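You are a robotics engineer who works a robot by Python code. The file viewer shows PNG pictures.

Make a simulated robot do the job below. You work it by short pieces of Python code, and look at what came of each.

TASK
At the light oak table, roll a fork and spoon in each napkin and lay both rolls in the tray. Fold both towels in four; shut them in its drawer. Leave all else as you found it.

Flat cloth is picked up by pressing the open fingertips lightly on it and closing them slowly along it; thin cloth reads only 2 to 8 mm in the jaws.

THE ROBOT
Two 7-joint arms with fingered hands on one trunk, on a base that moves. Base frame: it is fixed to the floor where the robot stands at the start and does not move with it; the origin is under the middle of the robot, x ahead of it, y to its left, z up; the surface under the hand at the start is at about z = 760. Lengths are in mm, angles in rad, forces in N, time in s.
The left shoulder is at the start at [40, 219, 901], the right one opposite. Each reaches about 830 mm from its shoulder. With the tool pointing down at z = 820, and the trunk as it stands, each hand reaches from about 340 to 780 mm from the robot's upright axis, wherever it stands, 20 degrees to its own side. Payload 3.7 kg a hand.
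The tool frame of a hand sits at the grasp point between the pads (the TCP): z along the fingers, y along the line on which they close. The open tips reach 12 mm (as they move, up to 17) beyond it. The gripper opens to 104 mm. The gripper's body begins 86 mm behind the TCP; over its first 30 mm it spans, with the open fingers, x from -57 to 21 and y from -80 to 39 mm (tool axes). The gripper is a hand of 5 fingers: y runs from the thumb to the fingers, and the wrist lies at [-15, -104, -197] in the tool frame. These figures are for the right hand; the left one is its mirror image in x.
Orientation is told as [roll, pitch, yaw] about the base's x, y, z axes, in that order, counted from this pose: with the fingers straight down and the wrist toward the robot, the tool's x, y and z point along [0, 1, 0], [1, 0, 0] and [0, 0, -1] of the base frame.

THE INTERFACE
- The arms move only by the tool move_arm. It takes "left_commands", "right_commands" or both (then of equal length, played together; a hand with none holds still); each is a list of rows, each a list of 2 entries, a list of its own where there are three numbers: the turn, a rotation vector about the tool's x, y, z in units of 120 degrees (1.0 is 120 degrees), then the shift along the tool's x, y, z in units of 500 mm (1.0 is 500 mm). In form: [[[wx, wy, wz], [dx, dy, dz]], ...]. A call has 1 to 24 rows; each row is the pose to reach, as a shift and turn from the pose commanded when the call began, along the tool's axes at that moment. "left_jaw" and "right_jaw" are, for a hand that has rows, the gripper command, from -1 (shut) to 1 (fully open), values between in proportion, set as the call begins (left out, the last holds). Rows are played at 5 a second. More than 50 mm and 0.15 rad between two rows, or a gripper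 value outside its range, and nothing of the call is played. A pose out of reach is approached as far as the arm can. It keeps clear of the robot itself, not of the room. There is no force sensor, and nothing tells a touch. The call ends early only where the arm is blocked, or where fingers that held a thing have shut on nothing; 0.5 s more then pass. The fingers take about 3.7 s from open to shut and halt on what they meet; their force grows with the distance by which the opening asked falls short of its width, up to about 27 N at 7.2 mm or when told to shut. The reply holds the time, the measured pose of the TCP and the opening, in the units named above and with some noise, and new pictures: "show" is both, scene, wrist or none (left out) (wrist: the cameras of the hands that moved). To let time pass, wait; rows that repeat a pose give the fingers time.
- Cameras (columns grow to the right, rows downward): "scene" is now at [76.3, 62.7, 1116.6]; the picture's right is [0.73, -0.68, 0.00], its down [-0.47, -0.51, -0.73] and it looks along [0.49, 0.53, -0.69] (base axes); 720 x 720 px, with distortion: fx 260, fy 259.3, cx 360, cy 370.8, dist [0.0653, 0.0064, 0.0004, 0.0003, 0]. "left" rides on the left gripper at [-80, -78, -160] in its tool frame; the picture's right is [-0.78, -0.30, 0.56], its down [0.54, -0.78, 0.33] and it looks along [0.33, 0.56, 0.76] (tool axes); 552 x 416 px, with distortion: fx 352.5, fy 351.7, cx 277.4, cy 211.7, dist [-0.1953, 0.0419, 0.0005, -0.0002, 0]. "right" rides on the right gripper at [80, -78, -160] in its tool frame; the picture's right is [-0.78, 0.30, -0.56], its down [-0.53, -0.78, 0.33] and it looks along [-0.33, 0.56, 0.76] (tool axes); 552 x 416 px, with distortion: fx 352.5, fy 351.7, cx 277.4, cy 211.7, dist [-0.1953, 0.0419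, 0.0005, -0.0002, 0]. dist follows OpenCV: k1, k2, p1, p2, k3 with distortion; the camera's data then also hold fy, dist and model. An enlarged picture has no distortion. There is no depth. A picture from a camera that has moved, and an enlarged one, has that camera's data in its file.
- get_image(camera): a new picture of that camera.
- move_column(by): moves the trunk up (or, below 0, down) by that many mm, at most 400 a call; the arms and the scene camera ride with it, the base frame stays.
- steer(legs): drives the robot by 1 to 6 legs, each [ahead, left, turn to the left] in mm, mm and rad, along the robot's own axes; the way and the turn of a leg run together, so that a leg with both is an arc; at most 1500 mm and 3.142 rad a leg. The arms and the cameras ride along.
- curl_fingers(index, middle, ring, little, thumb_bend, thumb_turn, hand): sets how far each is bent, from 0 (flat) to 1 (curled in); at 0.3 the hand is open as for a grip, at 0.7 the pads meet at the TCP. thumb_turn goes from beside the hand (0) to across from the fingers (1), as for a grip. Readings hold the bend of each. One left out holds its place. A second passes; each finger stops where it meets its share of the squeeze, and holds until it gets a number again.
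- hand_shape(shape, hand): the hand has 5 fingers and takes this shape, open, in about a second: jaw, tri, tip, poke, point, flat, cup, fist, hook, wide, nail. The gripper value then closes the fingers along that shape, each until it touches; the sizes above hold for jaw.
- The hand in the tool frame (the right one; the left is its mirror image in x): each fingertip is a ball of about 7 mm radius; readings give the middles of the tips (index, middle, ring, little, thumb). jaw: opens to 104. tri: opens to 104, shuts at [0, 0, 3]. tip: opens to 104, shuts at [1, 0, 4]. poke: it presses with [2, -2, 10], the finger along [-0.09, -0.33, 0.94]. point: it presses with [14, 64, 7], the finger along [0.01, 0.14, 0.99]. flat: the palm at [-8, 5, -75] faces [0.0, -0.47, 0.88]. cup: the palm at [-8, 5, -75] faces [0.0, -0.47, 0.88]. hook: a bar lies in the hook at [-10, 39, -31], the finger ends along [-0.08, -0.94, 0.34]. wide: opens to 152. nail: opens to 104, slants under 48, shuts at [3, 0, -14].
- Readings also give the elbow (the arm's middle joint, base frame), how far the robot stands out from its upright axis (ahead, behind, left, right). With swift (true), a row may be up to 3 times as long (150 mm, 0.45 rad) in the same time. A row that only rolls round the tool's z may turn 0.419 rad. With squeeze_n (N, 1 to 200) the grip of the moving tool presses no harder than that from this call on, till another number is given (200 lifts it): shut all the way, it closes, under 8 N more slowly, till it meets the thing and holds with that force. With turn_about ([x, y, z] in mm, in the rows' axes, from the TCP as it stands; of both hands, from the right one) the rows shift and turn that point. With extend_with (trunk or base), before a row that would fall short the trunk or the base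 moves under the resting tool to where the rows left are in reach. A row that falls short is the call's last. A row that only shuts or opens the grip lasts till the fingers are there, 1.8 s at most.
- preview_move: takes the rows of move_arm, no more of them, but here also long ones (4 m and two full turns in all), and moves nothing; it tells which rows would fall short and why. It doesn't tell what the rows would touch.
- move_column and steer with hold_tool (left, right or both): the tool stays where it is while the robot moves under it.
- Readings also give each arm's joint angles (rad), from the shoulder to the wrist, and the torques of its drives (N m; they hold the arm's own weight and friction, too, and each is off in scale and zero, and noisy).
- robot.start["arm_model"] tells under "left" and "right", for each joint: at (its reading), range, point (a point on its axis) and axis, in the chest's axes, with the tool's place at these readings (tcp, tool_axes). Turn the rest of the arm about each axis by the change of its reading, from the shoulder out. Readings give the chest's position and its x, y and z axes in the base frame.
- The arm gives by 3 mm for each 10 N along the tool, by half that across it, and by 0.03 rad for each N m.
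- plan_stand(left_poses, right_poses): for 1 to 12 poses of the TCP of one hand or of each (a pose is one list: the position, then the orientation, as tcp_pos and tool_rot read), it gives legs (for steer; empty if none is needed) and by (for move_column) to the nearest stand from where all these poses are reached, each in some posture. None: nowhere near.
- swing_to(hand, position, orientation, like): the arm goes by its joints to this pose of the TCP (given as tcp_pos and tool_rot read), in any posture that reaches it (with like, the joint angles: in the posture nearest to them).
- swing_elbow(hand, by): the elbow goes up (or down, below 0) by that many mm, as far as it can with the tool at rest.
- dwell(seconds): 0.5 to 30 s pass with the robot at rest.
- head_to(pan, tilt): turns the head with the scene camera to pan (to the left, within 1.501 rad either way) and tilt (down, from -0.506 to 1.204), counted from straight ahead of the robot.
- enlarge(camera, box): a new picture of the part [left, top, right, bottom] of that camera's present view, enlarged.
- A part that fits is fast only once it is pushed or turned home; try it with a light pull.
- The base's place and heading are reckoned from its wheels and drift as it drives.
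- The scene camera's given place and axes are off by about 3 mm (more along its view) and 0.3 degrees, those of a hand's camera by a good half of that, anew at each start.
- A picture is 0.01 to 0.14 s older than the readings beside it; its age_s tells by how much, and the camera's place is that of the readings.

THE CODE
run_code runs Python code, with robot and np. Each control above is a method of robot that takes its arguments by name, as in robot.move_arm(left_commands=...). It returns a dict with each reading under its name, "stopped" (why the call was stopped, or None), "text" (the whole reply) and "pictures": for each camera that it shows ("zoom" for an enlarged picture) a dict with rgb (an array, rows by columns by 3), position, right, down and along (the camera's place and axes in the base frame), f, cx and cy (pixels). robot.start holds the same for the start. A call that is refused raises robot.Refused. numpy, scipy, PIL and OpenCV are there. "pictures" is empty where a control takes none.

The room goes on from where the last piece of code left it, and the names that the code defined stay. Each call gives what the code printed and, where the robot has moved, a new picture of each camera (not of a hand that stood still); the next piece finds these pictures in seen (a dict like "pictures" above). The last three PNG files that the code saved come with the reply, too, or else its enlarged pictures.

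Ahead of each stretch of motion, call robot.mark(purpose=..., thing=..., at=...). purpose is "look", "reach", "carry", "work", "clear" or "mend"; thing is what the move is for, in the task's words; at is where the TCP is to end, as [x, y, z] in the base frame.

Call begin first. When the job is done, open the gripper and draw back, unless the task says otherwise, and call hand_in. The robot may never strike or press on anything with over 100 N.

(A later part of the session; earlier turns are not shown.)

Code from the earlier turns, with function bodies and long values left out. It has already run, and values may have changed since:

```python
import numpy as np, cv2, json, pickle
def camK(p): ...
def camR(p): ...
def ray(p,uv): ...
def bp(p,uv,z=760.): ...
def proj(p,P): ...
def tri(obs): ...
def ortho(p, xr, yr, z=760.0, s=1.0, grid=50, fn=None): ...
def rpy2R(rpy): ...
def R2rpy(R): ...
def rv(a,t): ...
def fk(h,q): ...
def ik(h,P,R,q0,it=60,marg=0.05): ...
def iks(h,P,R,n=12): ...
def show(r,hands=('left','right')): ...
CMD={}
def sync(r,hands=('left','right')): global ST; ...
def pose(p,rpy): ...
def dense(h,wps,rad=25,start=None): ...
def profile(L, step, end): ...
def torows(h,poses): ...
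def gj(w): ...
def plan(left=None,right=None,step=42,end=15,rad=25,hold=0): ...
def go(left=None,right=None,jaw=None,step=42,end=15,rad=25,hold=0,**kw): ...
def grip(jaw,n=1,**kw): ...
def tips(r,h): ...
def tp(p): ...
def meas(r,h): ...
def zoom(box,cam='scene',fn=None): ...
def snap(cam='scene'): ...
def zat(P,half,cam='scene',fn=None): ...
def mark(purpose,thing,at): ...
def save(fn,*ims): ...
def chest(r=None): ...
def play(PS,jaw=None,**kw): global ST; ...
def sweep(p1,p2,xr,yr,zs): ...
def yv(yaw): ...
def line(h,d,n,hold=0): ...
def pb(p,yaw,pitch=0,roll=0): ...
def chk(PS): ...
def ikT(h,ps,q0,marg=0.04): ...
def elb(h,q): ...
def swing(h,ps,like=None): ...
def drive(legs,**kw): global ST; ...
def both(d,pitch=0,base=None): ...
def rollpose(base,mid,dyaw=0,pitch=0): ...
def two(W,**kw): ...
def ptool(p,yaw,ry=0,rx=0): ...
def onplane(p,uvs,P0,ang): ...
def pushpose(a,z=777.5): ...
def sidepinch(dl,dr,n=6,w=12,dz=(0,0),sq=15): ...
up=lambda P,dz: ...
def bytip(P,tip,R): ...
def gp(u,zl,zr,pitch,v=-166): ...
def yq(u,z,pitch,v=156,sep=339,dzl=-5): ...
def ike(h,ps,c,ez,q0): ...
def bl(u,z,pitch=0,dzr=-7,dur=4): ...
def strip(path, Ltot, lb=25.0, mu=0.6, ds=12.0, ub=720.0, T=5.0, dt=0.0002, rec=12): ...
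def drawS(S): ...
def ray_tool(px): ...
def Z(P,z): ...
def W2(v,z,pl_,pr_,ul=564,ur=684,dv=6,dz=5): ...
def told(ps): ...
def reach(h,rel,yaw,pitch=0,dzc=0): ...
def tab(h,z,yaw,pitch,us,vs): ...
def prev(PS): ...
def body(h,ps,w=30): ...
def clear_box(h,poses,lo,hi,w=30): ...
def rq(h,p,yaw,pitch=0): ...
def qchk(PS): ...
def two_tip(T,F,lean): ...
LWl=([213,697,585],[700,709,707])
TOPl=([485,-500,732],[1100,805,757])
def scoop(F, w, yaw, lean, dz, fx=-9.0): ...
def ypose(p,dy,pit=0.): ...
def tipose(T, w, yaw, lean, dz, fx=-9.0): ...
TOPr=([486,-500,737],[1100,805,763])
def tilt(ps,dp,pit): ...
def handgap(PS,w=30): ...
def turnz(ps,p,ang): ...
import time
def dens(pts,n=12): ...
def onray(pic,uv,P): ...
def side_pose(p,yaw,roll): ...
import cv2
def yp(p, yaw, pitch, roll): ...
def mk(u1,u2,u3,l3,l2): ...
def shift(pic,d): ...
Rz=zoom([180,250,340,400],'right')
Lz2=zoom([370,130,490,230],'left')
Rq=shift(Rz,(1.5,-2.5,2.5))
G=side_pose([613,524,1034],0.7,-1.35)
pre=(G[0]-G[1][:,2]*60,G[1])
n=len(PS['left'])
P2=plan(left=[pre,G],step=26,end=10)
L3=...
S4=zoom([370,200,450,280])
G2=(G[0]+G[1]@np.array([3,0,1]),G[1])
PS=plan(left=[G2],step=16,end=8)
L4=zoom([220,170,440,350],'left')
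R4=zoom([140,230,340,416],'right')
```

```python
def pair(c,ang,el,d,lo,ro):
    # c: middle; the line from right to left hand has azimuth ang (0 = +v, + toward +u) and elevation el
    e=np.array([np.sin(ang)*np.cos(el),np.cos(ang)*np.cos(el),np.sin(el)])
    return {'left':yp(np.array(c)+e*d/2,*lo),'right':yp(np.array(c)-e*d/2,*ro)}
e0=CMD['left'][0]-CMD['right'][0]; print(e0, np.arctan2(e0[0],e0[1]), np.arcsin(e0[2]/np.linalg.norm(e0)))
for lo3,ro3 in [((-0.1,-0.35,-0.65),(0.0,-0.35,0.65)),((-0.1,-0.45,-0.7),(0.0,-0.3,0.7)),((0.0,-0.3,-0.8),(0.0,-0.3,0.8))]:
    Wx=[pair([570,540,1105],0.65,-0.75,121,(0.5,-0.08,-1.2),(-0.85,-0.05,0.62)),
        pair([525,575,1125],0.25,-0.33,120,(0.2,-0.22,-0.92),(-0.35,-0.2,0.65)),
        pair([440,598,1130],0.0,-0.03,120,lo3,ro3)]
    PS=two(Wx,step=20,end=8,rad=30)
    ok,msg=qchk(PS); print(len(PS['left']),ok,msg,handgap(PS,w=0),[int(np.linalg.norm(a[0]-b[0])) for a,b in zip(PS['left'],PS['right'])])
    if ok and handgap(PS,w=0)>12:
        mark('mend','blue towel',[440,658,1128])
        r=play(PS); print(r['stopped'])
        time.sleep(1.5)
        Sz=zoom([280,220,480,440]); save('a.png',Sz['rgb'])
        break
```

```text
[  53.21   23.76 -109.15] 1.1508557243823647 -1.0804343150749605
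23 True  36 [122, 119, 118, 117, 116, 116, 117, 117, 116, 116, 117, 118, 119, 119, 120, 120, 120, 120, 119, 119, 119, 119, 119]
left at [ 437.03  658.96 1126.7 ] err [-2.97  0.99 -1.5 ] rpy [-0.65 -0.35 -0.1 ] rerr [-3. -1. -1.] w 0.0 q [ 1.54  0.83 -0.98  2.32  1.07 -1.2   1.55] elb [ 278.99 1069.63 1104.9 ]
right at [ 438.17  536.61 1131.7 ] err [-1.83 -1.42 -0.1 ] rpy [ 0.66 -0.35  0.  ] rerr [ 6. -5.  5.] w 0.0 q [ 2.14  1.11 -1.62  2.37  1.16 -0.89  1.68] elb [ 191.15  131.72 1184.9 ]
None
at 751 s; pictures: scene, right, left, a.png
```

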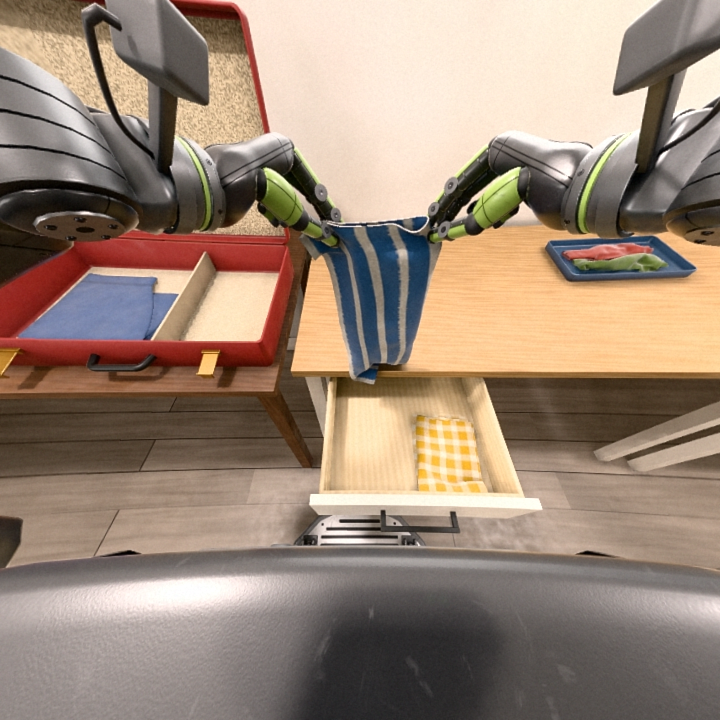

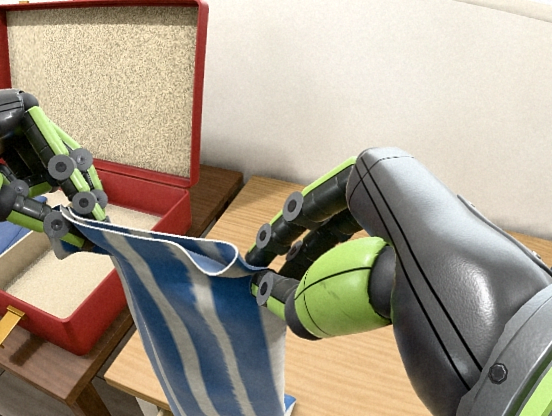

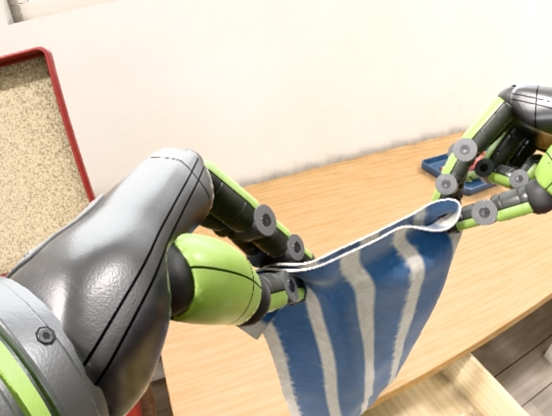

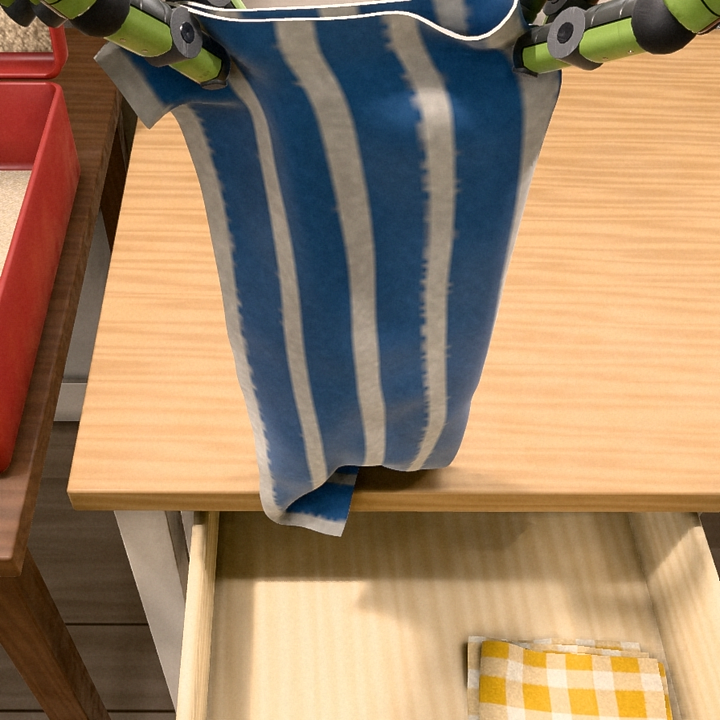

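```python
lo=(-0.1,-0.35,-0.65); ro=(0.0,-0.35,0.65)
for u in (415,425,435):
    Wx=[pair([u+5,598,1215],0,-0.03,122,(-0.1,-0.45,-0.65),(0,-0.45,0.65)), pair([u,598,1200],0,-0.03,122,(-0.1,-0.42,-0.65),(0,-0.42,0.65)), pair([u,598,1135],0,-0.03,122,(-0.1,-0.3,-0.65),(0,-0.3,0.65))]
    PS=two(Wx,step=16,end=8,rad=8)
    ok,msg=qchk(PS); print(u,len(PS['left']),ok,msg)
    if ok:
        mark('mend','blue towel',[u,659,1133])
        r=play(PS); print(r['stopped'])
        time.sleep(2.0)
        Sz=zoom([280,220,480,440]); save('a.png',Sz['rgb'])
        break
```

```text
415 12 True 
left at [ 411.8   659.79 1131.5 ] err [-3.2   0.82 -1.67] rpy [-0.65 -0.31 -0.1 ] rerr [-2. -6. -3.] w 0.0 q [ 1.56  0.83 -0.94  2.36  1.15 -1.27  1.59] elb [ 279.07 1069.52 1111.9 ]
right at [ 413.35  536.06 1137.2 ] err [-1.65 -0.96  0.37] rpy [ 0.65 -0.3   0.01] rerr [ 2. -4.  8.] w 0.0 q [ 2.21  1.13 -1.61  2.4   1.28 -0.94  1.68] elb [ 181.78  129.   1191.9 ]
None
at 755 s; pictures: scene, right, left, a.png
```

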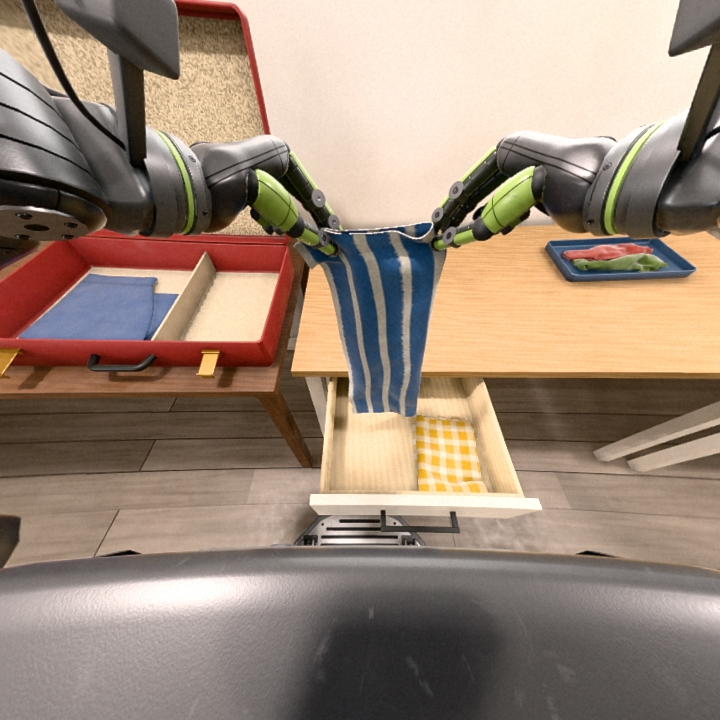

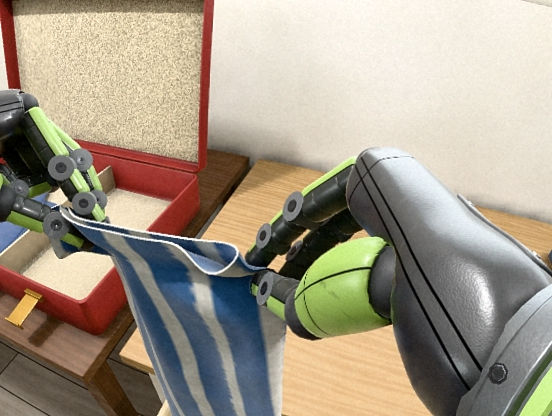

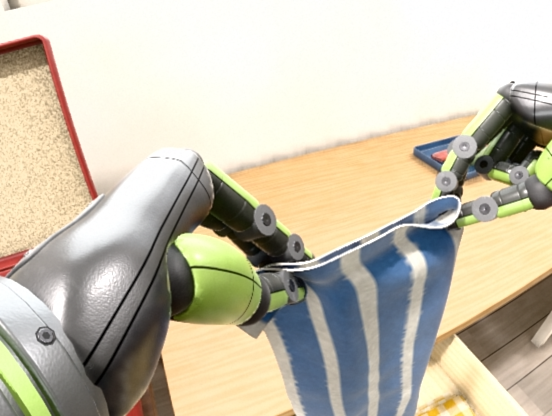

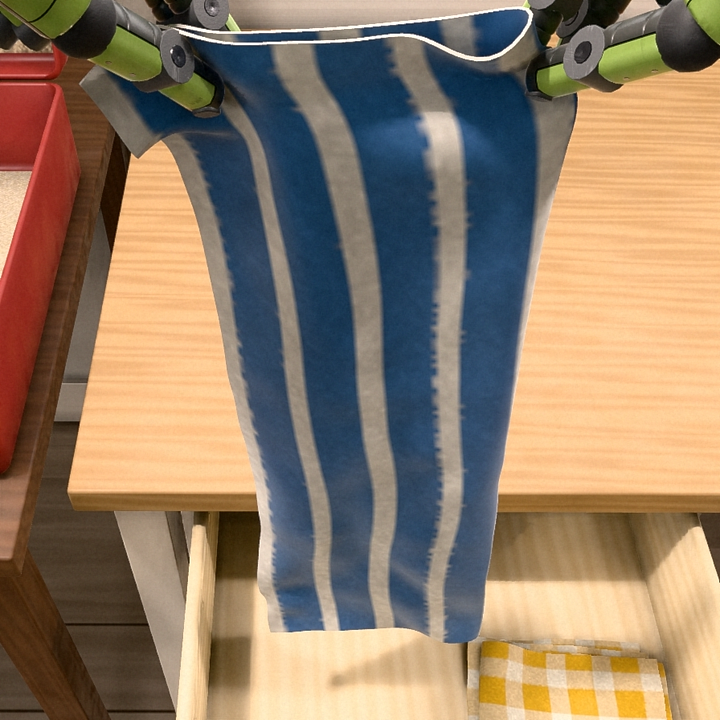

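```python
Wx=[pair([520,598,1135],0,-0.03,122,(-0.1,-0.33,-0.65),(0,-0.33,0.65)), pair([625,598,1130],0,-0.03,122,(-0.1,-0.35,-0.65),(0,-0.35,0.65))]
PS=two(Wx,step=18,end=8)
ok,msg=qchk(PS); print(len(PS['left']),ok,msg)
if ok:
    mark('work','blue towel',[625,659,1128])
    r=play(PS); print(r['stopped'])
    time.sleep(0.5)
    Sz=zoom([320,320,440,420]); save('a.png',Sz['rgb'])
```

```text
14 True 
left at [ 621.88  659.27 1127.1 ] err [-3.12  0.3  -1.07] rpy [-0.65 -0.35 -0.1 ] rerr [ 2. -1. -2.] w 0.0 q [ 1.51  0.6  -1.05  1.61  1.15 -0.95  1.03] elb [ 325.19 1010.51 1095.9 ]
right at [ 622.45  537.2  1133.3 ] err [-2.55  0.17  1.47] rpy [ 0.65 -0.35  0.  ] rerr [ 3. -2.  6.] w 0.0 q [ 1.99  0.81 -1.71  1.69  1.33 -0.61  1.25] elb [ 272.58  192.85 1193.6 ]
None
at 759 s; pictures: scene, right, left, a.png
```

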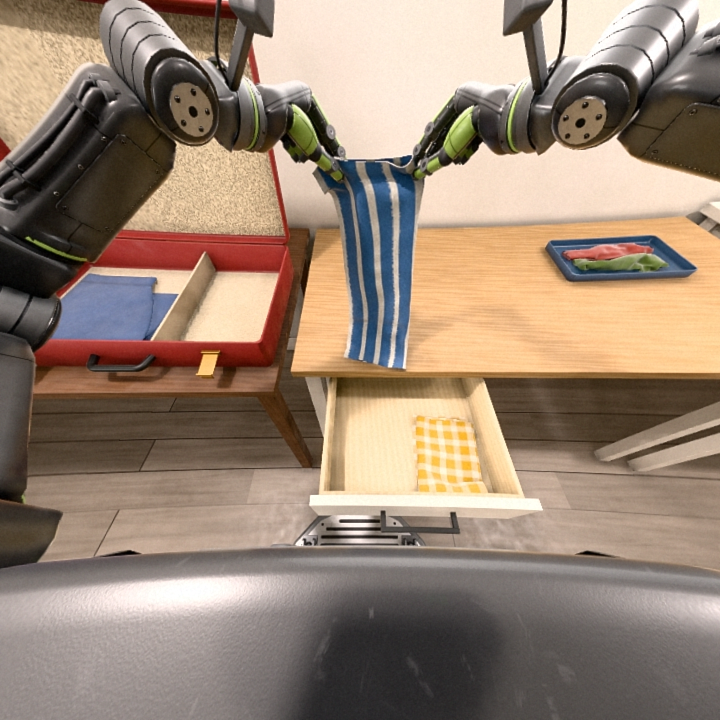

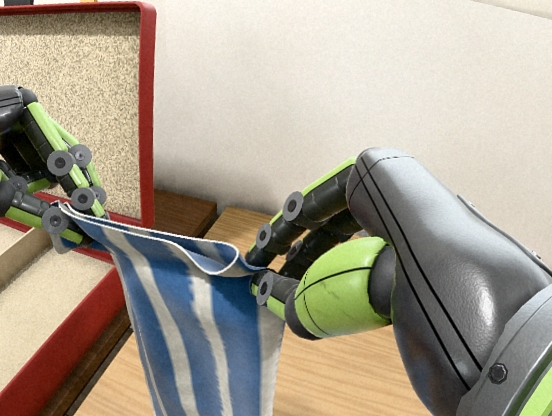

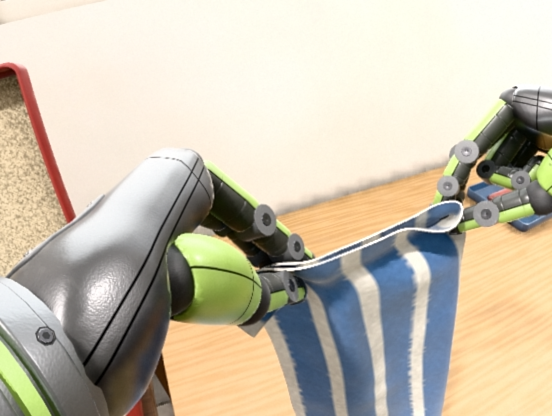

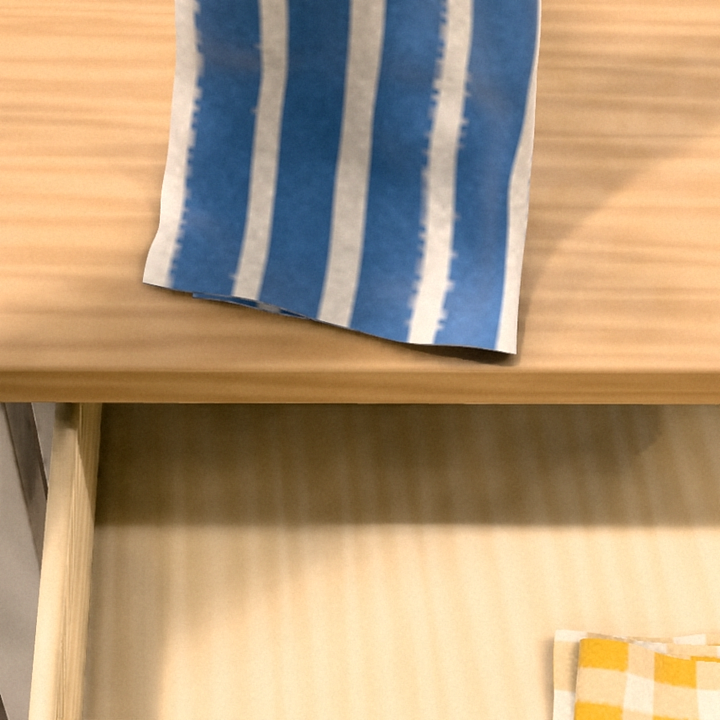

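```python
S=snap('scene')
for zz in (700,720,740,760): print(zz,bp(S,(385,413),z=zz).round(0))
print([bp(Sz,p,z=768).round(0) for p in [(145,283),(192,297),(330,322),(517,353)]])
Sz2=zoom([300,140,460,380]); save('a.png',Sz2['rgb'])
```

```text
700 [408. 564. 700.]
720 [398. 566. 720.]
740 [388. 568. 740.]
760 [378. 570. 760.]
[array([534., 669., 768.]), array([527., 649., 768.]), array([514., 590., 768.]), array([498., 512., 768.])]
at 759 s; pictures: a.png
```

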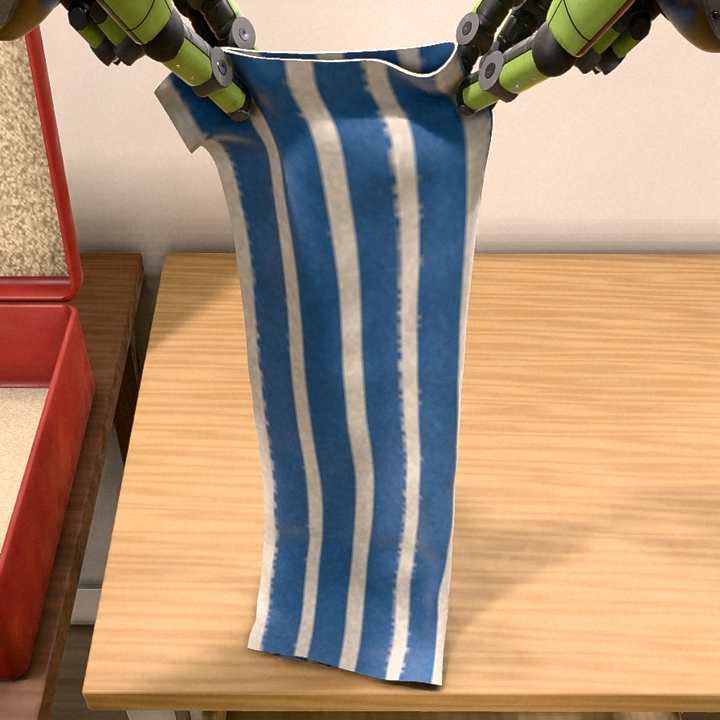

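```python
o1=((-0.1,-0.4,-0.65),(0,-0.4,0.65)); o2=((-0.1,-0.33,-0.65),(0,-0.33,0.65))
Wx=[pair([545,598,1192],0,-0.03,122,*o1), pair([452,598,1192],0,-0.03,122,*o1), pair([445,598,1120],0,-0.03,122,*o2),
    pair([545,598,1115],0,-0.03,122,*o2), pair([625,598,1040],0,-0.03,122,*o2)]
PS=two(Wx,step=18,end=8,rad=20)
ok,msg=qchk(PS); print(len(PS['left']),ok,msg)
if ok:
    mark('mend','blue towel',[625,659,1038])
    r=play(PS); print(r['stopped'])
    time.sleep(0.5)
    Sz=zoom([320,290,440,410]); save('a.png',Sz['rgb'])
```

```text
28 True 
left at [ 622.24  658.92 1037.2 ] err [-2.76 -0.05 -0.97] rpy [-0.65 -0.33 -0.1 ] rerr [-3. -5. -5.] w 0.0 q [ 1.35  0.65 -1.13  1.68  1.03 -0.79  1.09] elb [ 311.86 1023.4  1054.1 ]
right at [ 623.05  537.11 1042.7 ] err [-1.95  0.09  0.87] rpy [ 0.66 -0.33  0.  ] rerr [ 5. -3.  7.] w 0.0 q [ 1.84  0.83 -1.78  1.76  1.04 -0.5   1.46] elb [ 277.7   186.17 1159.  ]
None
at 766 s; pictures: scene, right, left, a.png
```

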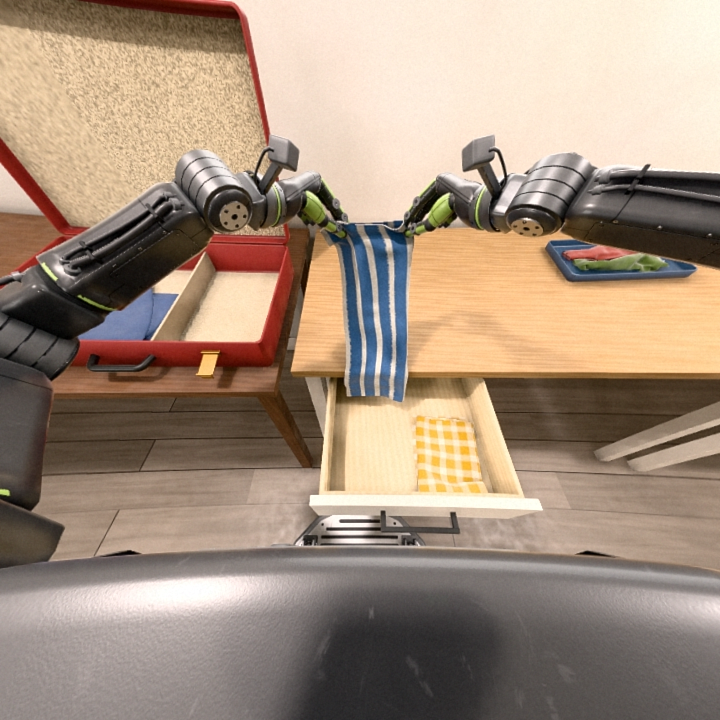

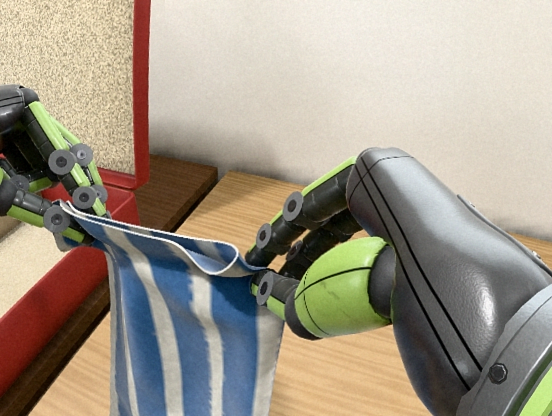

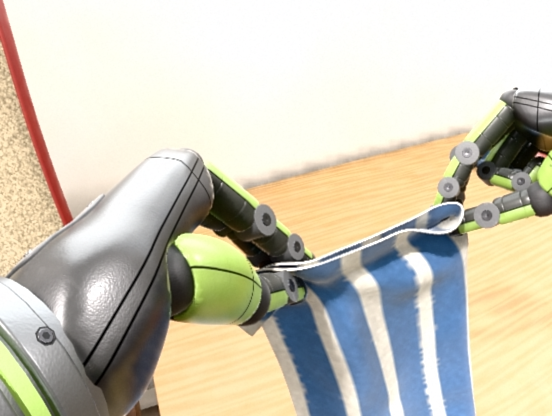

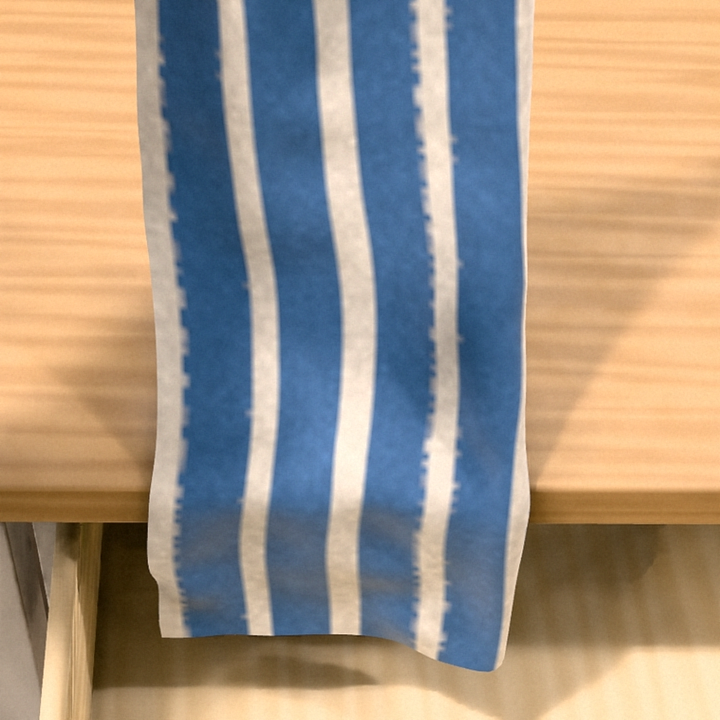

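```python
print([bp(Sz,(300,635),z=zz).round(0) for zz in (680,700,720,740)])
Wx=[pair([688,598,1040],0,-0.03,122,(-0.1,-0.38,-0.65),(0,-0.38,0.65))]
PS=two(Wx,step=12,end=6)
ok,msg=qchk(PS); print(len(PS['left']),ok,msg)
if ok:
    mark('work','blue towel',[688,659,1038])
    r=play(PS); print(r['stopped'])
    time.sleep(0.5)
    Sz=zoom([320,290,440,410]); save('a.png',Sz['rgb'])
```

```text
[array([469., 601., 680.]), array([458., 601., 700.]), array([446., 602., 720.]), array([435., 603., 740.])]
7 True 
left at [ 685.99  659.12 1037.7 ] err [-2.01  0.15 -0.47] rpy [-0.66 -0.38 -0.1 ] rerr [-6.  1. -5.] w 0.0 q [ 1.38  0.53 -1.13  1.39  1.14 -0.68  0.85] elb [ 332.61  991.49 1056.  ]
right at [ 686.77  537.83 1043.1 ] err [-1.23  0.8   1.27] rpy [ 0.66 -0.38  0.  ] rerr [9. 1. 6.] w 0.0 q [ 1.83  0.7  -1.84  1.48  1.2  -0.35  1.27] elb [ 305.71  219.39 1161.9 ]
None
at 769 s; pictures: scene, right, left, a.png
```

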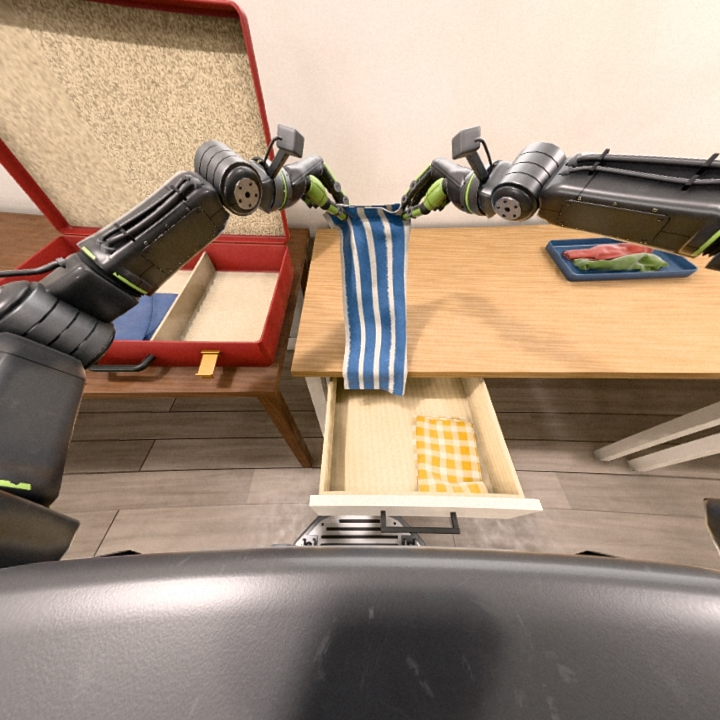

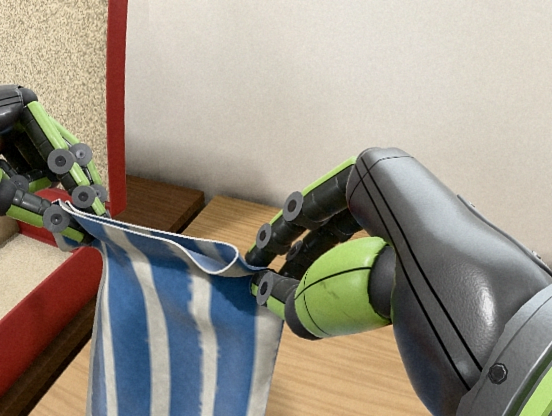

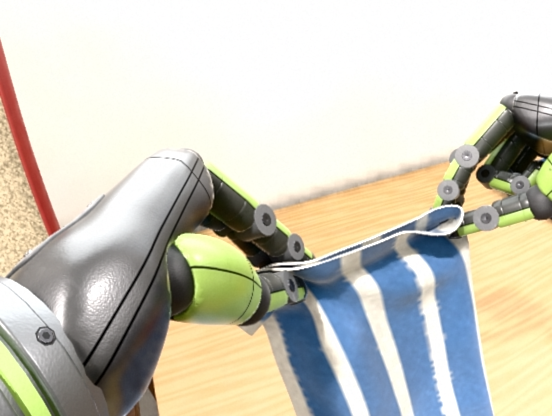

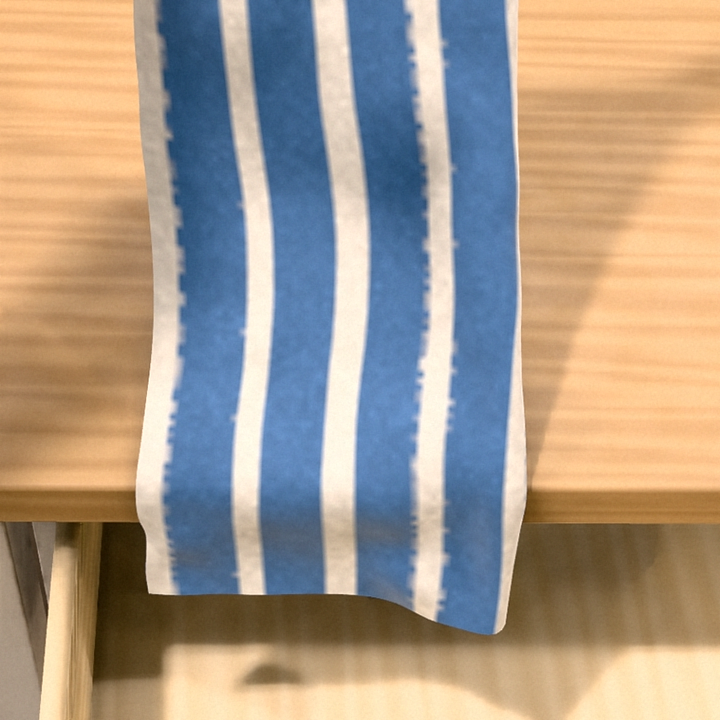

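```python
print([bp(Sz,(300,595),z=zz).round(0) for zz in (725,745,765)])
Wx=[pair([716,598,1040],0,-0.03,122,(-0.1,-0.4,-0.65),(0,-0.4,0.65)),pair([722,598,1020],0,-0.03,122,(-0.1,-0.4,-0.65),(0,-0.4,0.65)),pair([700,598,975],0,-0.03,122,(-0.1,-0.4,-0.62),(0,-0.4,0.62))]
PS=two(Wx,step=12,end=6,rad=8)
ok,msg=qchk(PS); print(len(PS['left']),ok,msg)
if ok:
    mark('work','blue towel',[700,659,973])
    r=play(PS); print(r['stopped'])
    time.sleep(0.5)
    Sz=zoom([320,280,440,400]); save('a.png',Sz['rgb'])
    o=ortho(Sz,(430,720),(480,720),z=768,s=2.4,grid=25,fn='b.png')
```

```text
[array([463., 602., 725.]), array([451., 603., 745.]), array([439., 604., 765.])]
10 True 
left at [698.6  658.36 973.1 ] err [-1.4  -0.62 -0.07] rpy [-0.62 -0.4  -0.1 ] rerr [-1. -3. -5.] w 0.0 q [ 1.28  0.51 -1.18  1.34  1.04 -0.56  0.85] elb [ 329.76  985.63 1028.  ]
right at [698.89 537.84 978.6 ] err [-1.11  0.81  1.77] rpy [ 0.62 -0.4   0.01] rerr [ 5. -3. 10.] w 0.0 q [ 1.64  0.68 -1.76  1.44  0.92 -0.32  1.4 ] elb [ 316.43  223.83 1116.  ]
None
at 773 s; pictures: scene, right, left, a.png, b.png
```

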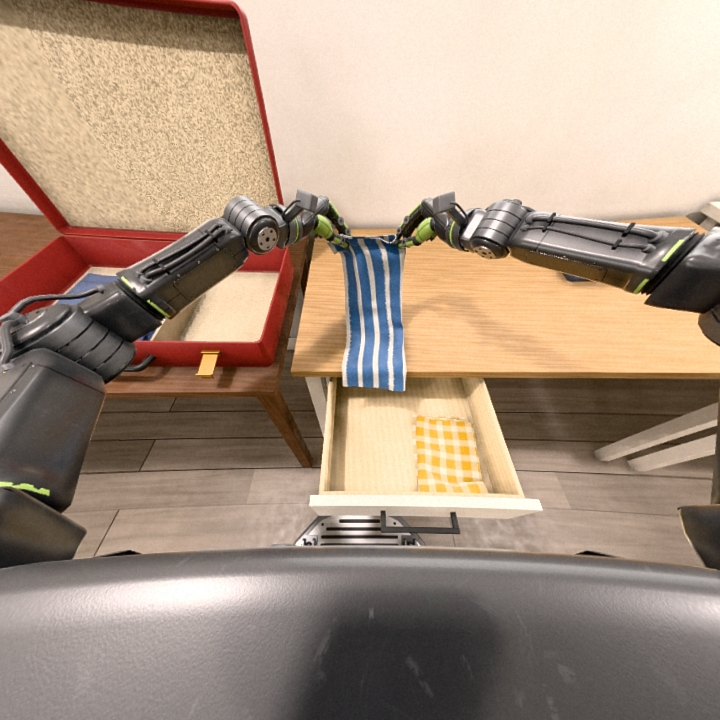

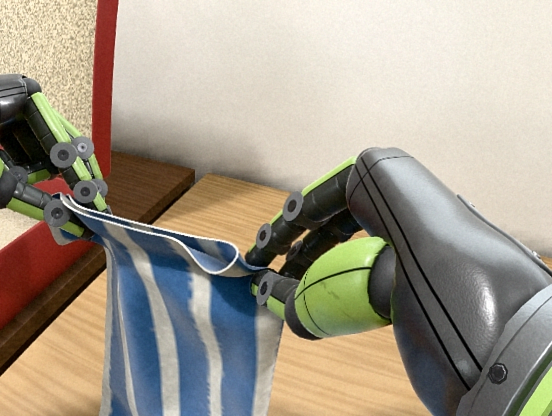

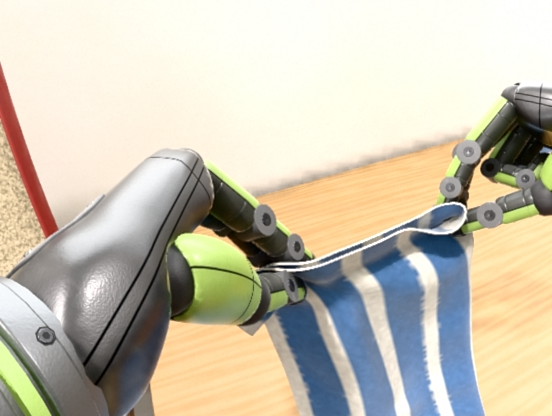

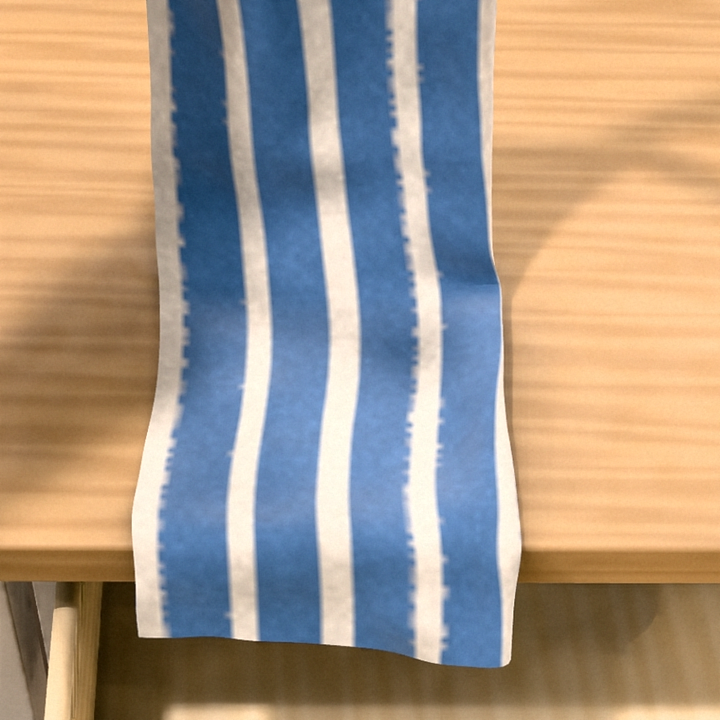

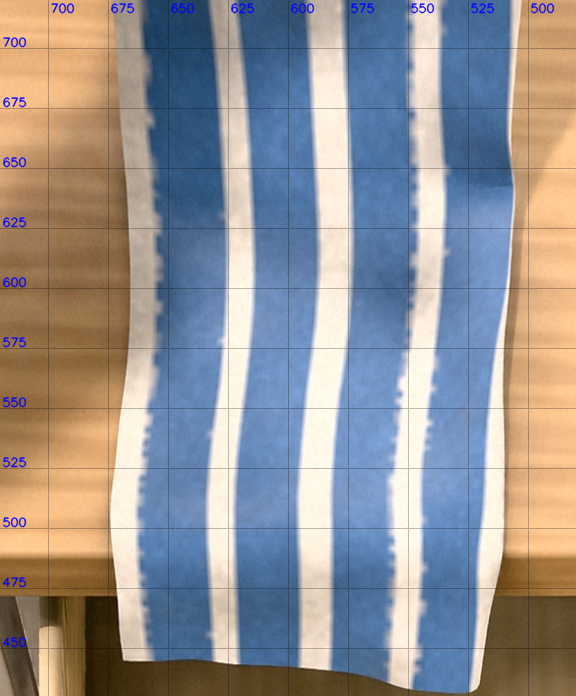

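```python
def pr(u,vl,vr,z,pit,rl):
    return {'left':yp([u-3,vl,z-3],-0.08,pit,-rl),'right':yp([u+1,vr,z+4],0.03,pit,rl)}
Wx=[pr(672,650,529,958,-0.42,0.6), pr(580,640,520,868,-0.5,0.58), pr(486,636,516,779,-0.55,0.55)]
PS=two(Wx,step=18,end=8,rad=20)
ok,msg=qchk(PS); print(len(PS['left']),ok,msg,handgap(PS,w=0))
print(clear_box('left',PS['left'],*TOPl,w=0), clear_box('right',PS['right'],*TOPr,w=0))
print(clear_box('left',PS['left'],*LWl,w=30))
if ok:
    mark('work','blue towel',[483,636,776])
    r=play(PS); print(r['stopped'])
    time.sleep(0.5)
    Sz=zoom([320,295,440,405]); save('a.png',Sz['rgb'])
    o=ortho(Sz,(420,720),(470,720),z=770,s=2.4,grid=25,fn='b.png')
```

```text
18 True  86
{'ftip': 9, 'pip': 53, 'knuck': 75, 'curl': 40, 'ttip': 8, 'tbase': 65, 'wrist': 137, 'cam': 175} {'ftip': 10, 'pip': 54, 'knuck': 76, 'curl': 41, 'ttip': 8, 'tbase': 65, 'wrist': 140, 'cam': 174}
{'ftip': 86, 'pip': 115, 'knuck': 126, 'curl': 85, 'ttip': 75, 'tbase': 78, 'wrist': 111, 'cam': 153}
left at [482.55 635.88 778.4 ] err [-0.45 -0.12  2.4 ] rpy [-0.55 -0.56 -0.08] rerr [-1. -8. -4.] w 0.0 q [ 0.31  0.58 -0.93  1.98 -0.29 -0.59  1.4 ] elb [ 149.58 1004.86  843.7 ]
right at [485.71 515.67 785.2 ] err [-1.29 -0.33  2.2 ] rpy [ 0.56 -0.56  0.03] rerr [ 4. -5.  8.] w 0.0 q [ 0.51  0.97 -1.17  2.05 -0.54 -0.54  1.99] elb [159.23 155.3  936.1 ]
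None
at 778 s; pictures: scene, right, left, a.png, b.png
```

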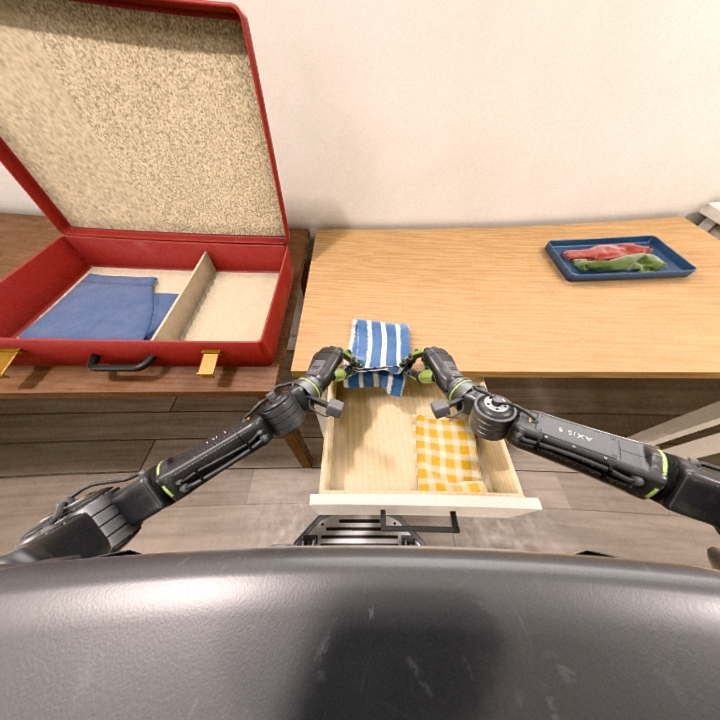

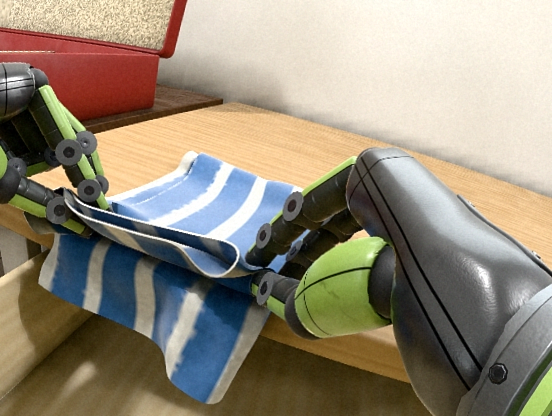

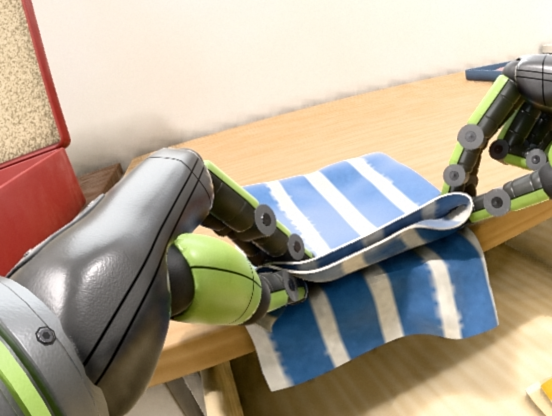

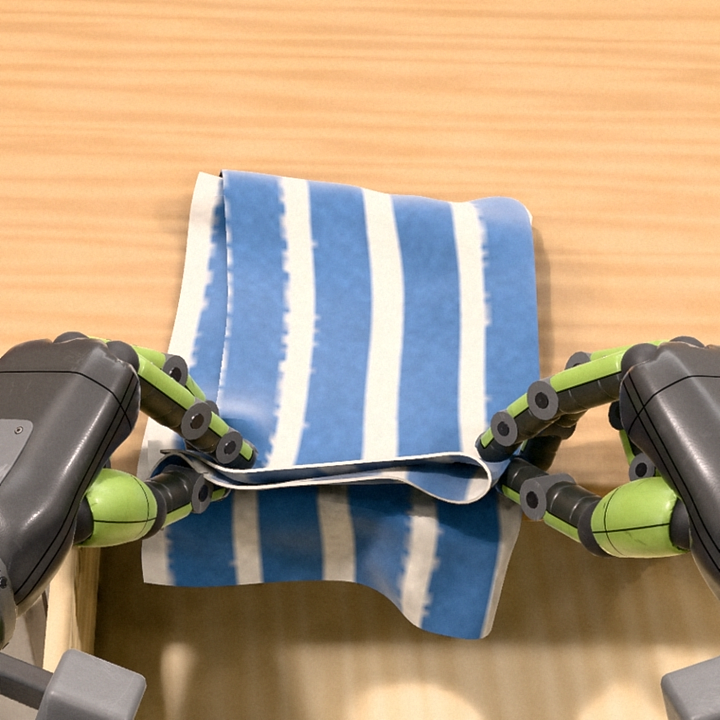

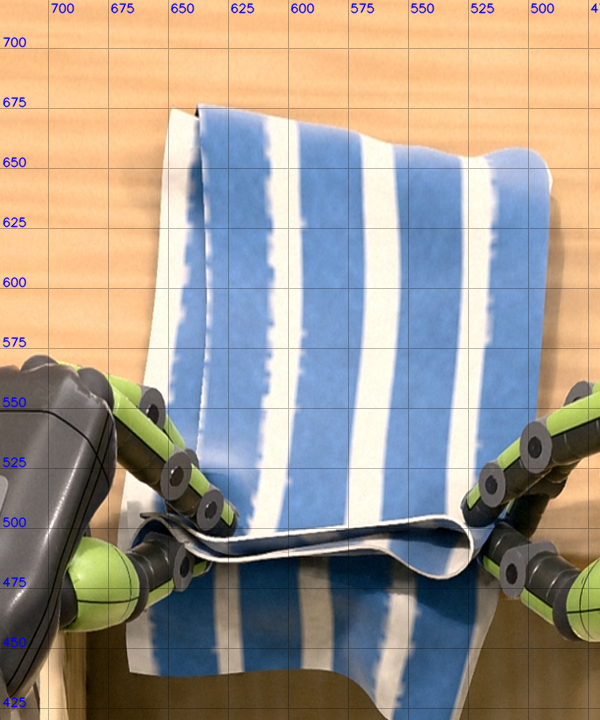

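```python
Lp=shift(snap('left'),(6,3,7)); Rp=shift(snap('right'),(1.5,-2.5,2.5))
for nm,a_,b_,c_ in [('c1',(144,583),(272,392),(38,283)),('fold corner low',(487,638),(497,325),(212,403)),('stripe3 low',(342,581),(395,340),(150,335))]:
    P,e=tri([(Sz,a_),(Lp,b_),(Rp,c_)]); print(nm,P.round(0),np.round(e,1))
for nm,obs in [('top loop',[(Sz,(492,480)),(Lp,(472,203)),(Rp,(238,256))]),('c3 top',[(Sz,(160,452)),(Rp,(62,189))]),('far left',[(Sz,(222,171)),(Rp,(198,155))]),('far left2',[(Sz,(198,173)),(Rp,(190,152))]),('far right',[(Sz,(525,205)),(Lp,(378,153))])]:
    P,e=tri(obs); print(nm,P.round(0),np.round(e,1))
Lz=zoom([220,140,520,400],'left'); Rz=zoom([10,130,320,416],'right')
save('a.png',Lz['rgb']); save('b.png',Rz['rgb'])
```

```text
c1 [466. 668. 729.] [1.4 1.  0.8]
fold corner low [445. 522. 721.] [1.4 0.3 1.6]
stripe3 low [476. 581. 716.] [2.1 1.  2.3]
top loop [467. 529. 804.] [0.7 2.3 2.9]
c3 top [487. 660. 796.] [1.3 1.3]
far left [654. 639. 788.] [2.3 2.3]
far left2 [654. 649. 788.] [1.2 1.2]
far right [628. 495. 790.] [3.8 3.8]
at 778 s; pictures: a.png, b.png
```

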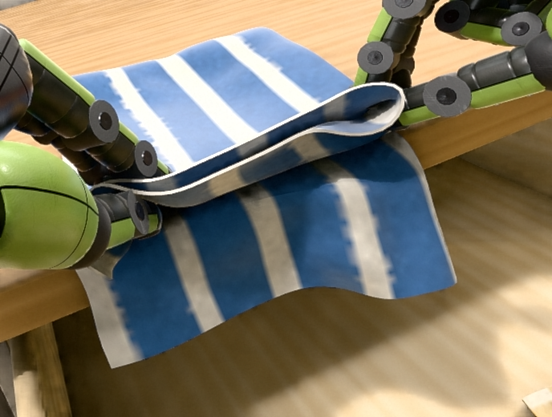

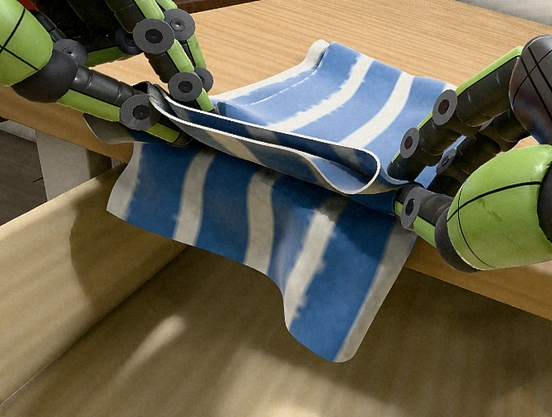

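```python
def pr2(u,du,vl,vr,z,pit,rl):
    return {'left':yp([u-3,vl,z-3],-0.08,pit,-rl),'right':yp([u+1+du,vr,z+4],0.03,pit,rl)}
Wx=[pr2(560,0,640,520,850,-0.5,0.58), pr2(665,2,646,526,935,-0.48,0.6), pr2(778,8,650,530,935,-0.52,0.6)]
PS=two(Wx,step=22,end=6,rad=35)
ok,msg=qchk(PS); print(len(PS['left']),ok,msg,handgap(PS,w=0))
if ok:
    mark('mend','blue towel',[775,650,932])
    r=play(PS); print(r['stopped'])
    time.sleep(0.5)
    Sz=zoom([320,280,440,400]); save('a.png',Sz['rgb'])
    o=ortho(Sz,(420,720),(470,720),z=768,s=2.4,grid=25,fn='b.png')
```

```text
19 True  86
left at [774.8  650.14 931.7 ] err [-0.2   0.14 -0.3 ] rpy [-0.61 -0.52 -0.07] rerr [-5. -4.  2.] w 0.0 q [ 1.38  0.31 -1.47  0.88  1.44 -0.18  0.5 ] elb [ 356.71  925.28 1045.  ]
right at [786.09 531.   939.6 ] err [-0.91  1.    0.6 ] rpy [ 0.6  -0.52  0.04] rerr [-0.  2. 10.] w 0.0 q [ 1.64  0.39 -2.09  0.88  0.86  0.12  1.59] elb [ 356.85  304.28 1112.9 ]
None
at 783 s; pictures: scene, right, left, a.png, b.png
```

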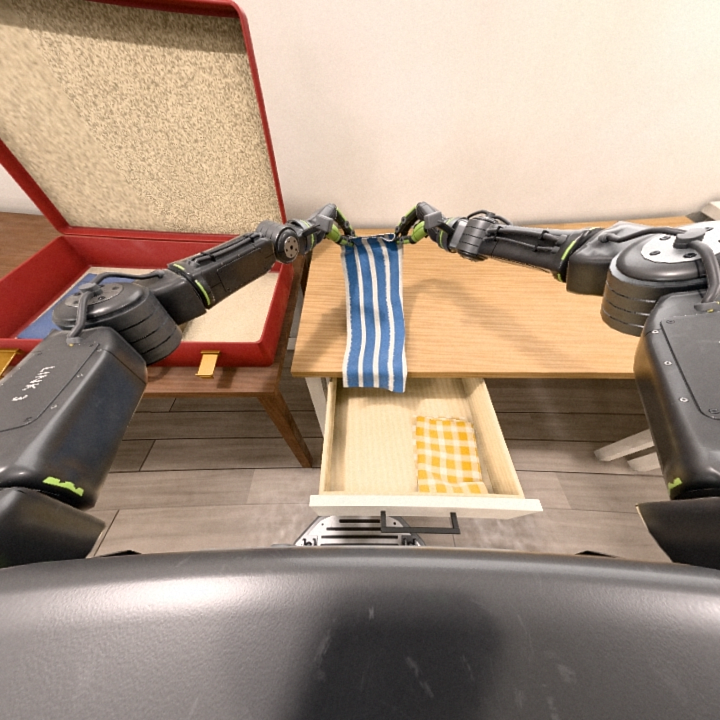

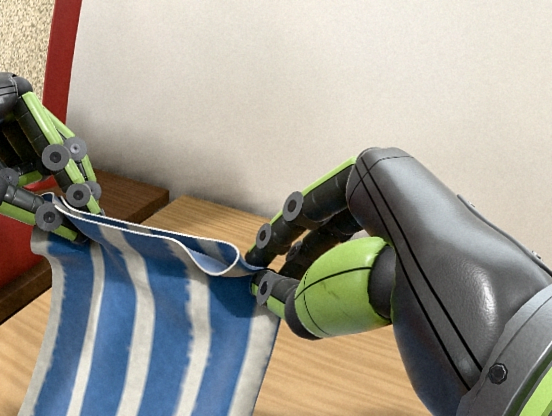

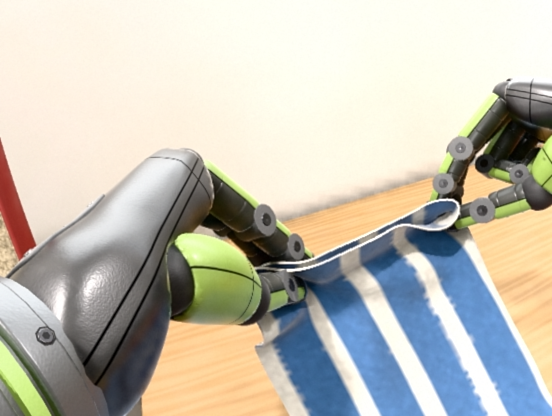

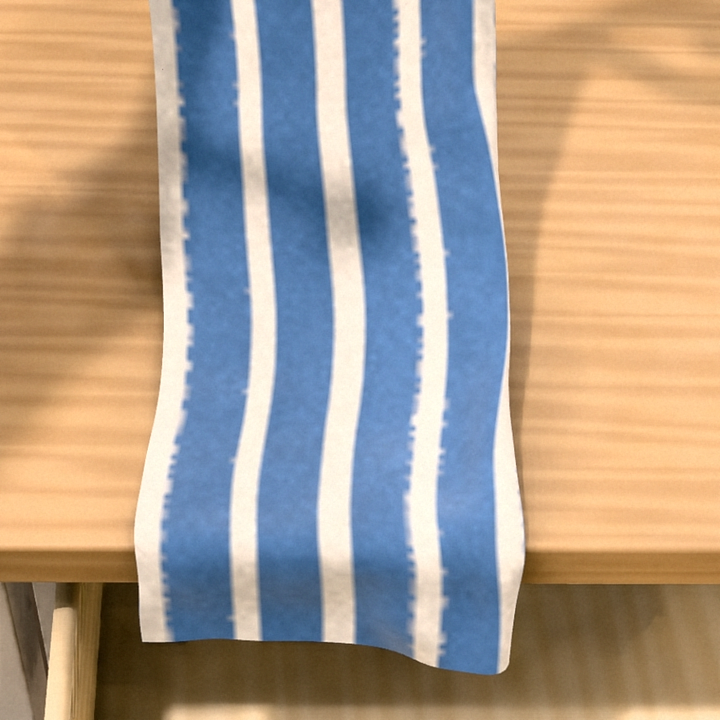

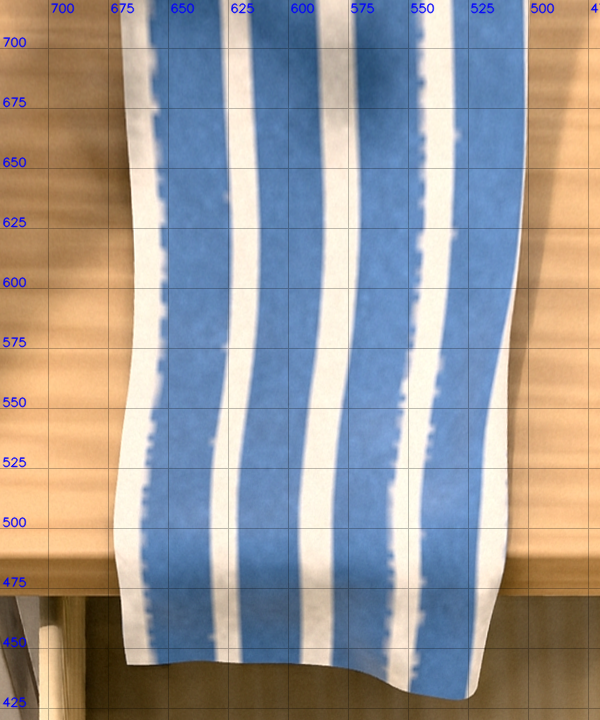

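```python
Wx=[pr2(799,10,650,530,953,-0.55,0.6)]
PS=two(Wx,step=8,end=5)
ok,msg=qchk(PS); print(len(PS['left']),ok,msg)
if ok:
    mark('mend','blue towel',[796,650,950])
    r=play(PS); print(r['stopped'])
    time.sleep(0.5)
    Sz=zoom([320,280,440,400]); 
    o=ortho(Sz,(420,720),(470,720),z=768,s=2.4,grid=25,fn='b.png')
```

```text
5 True 
left at [795.83 649.6  949.5 ] err [-0.17 -0.4  -0.5 ] rpy [-0.61 -0.55 -0.08] rerr [-5. -1. -2.] w 0.0 q [ 1.35  0.22 -1.28  0.71  1.71 -0.26  0.05] elb [ 360.75  897.34 1038.  ]
right at [809.52 531.03 957.6 ] err [-0.48  1.03  0.6 ] rpy [ 0.61 -0.55  0.03] rerr [ 6. -5.  7.] w 0.0 q [ 1.66  0.28 -2.22  0.69  0.86  0.23  1.73] elb [ 365.36  335.3  1116.9 ]
None
at 784 s; pictures: scene, right, left, b.png
```

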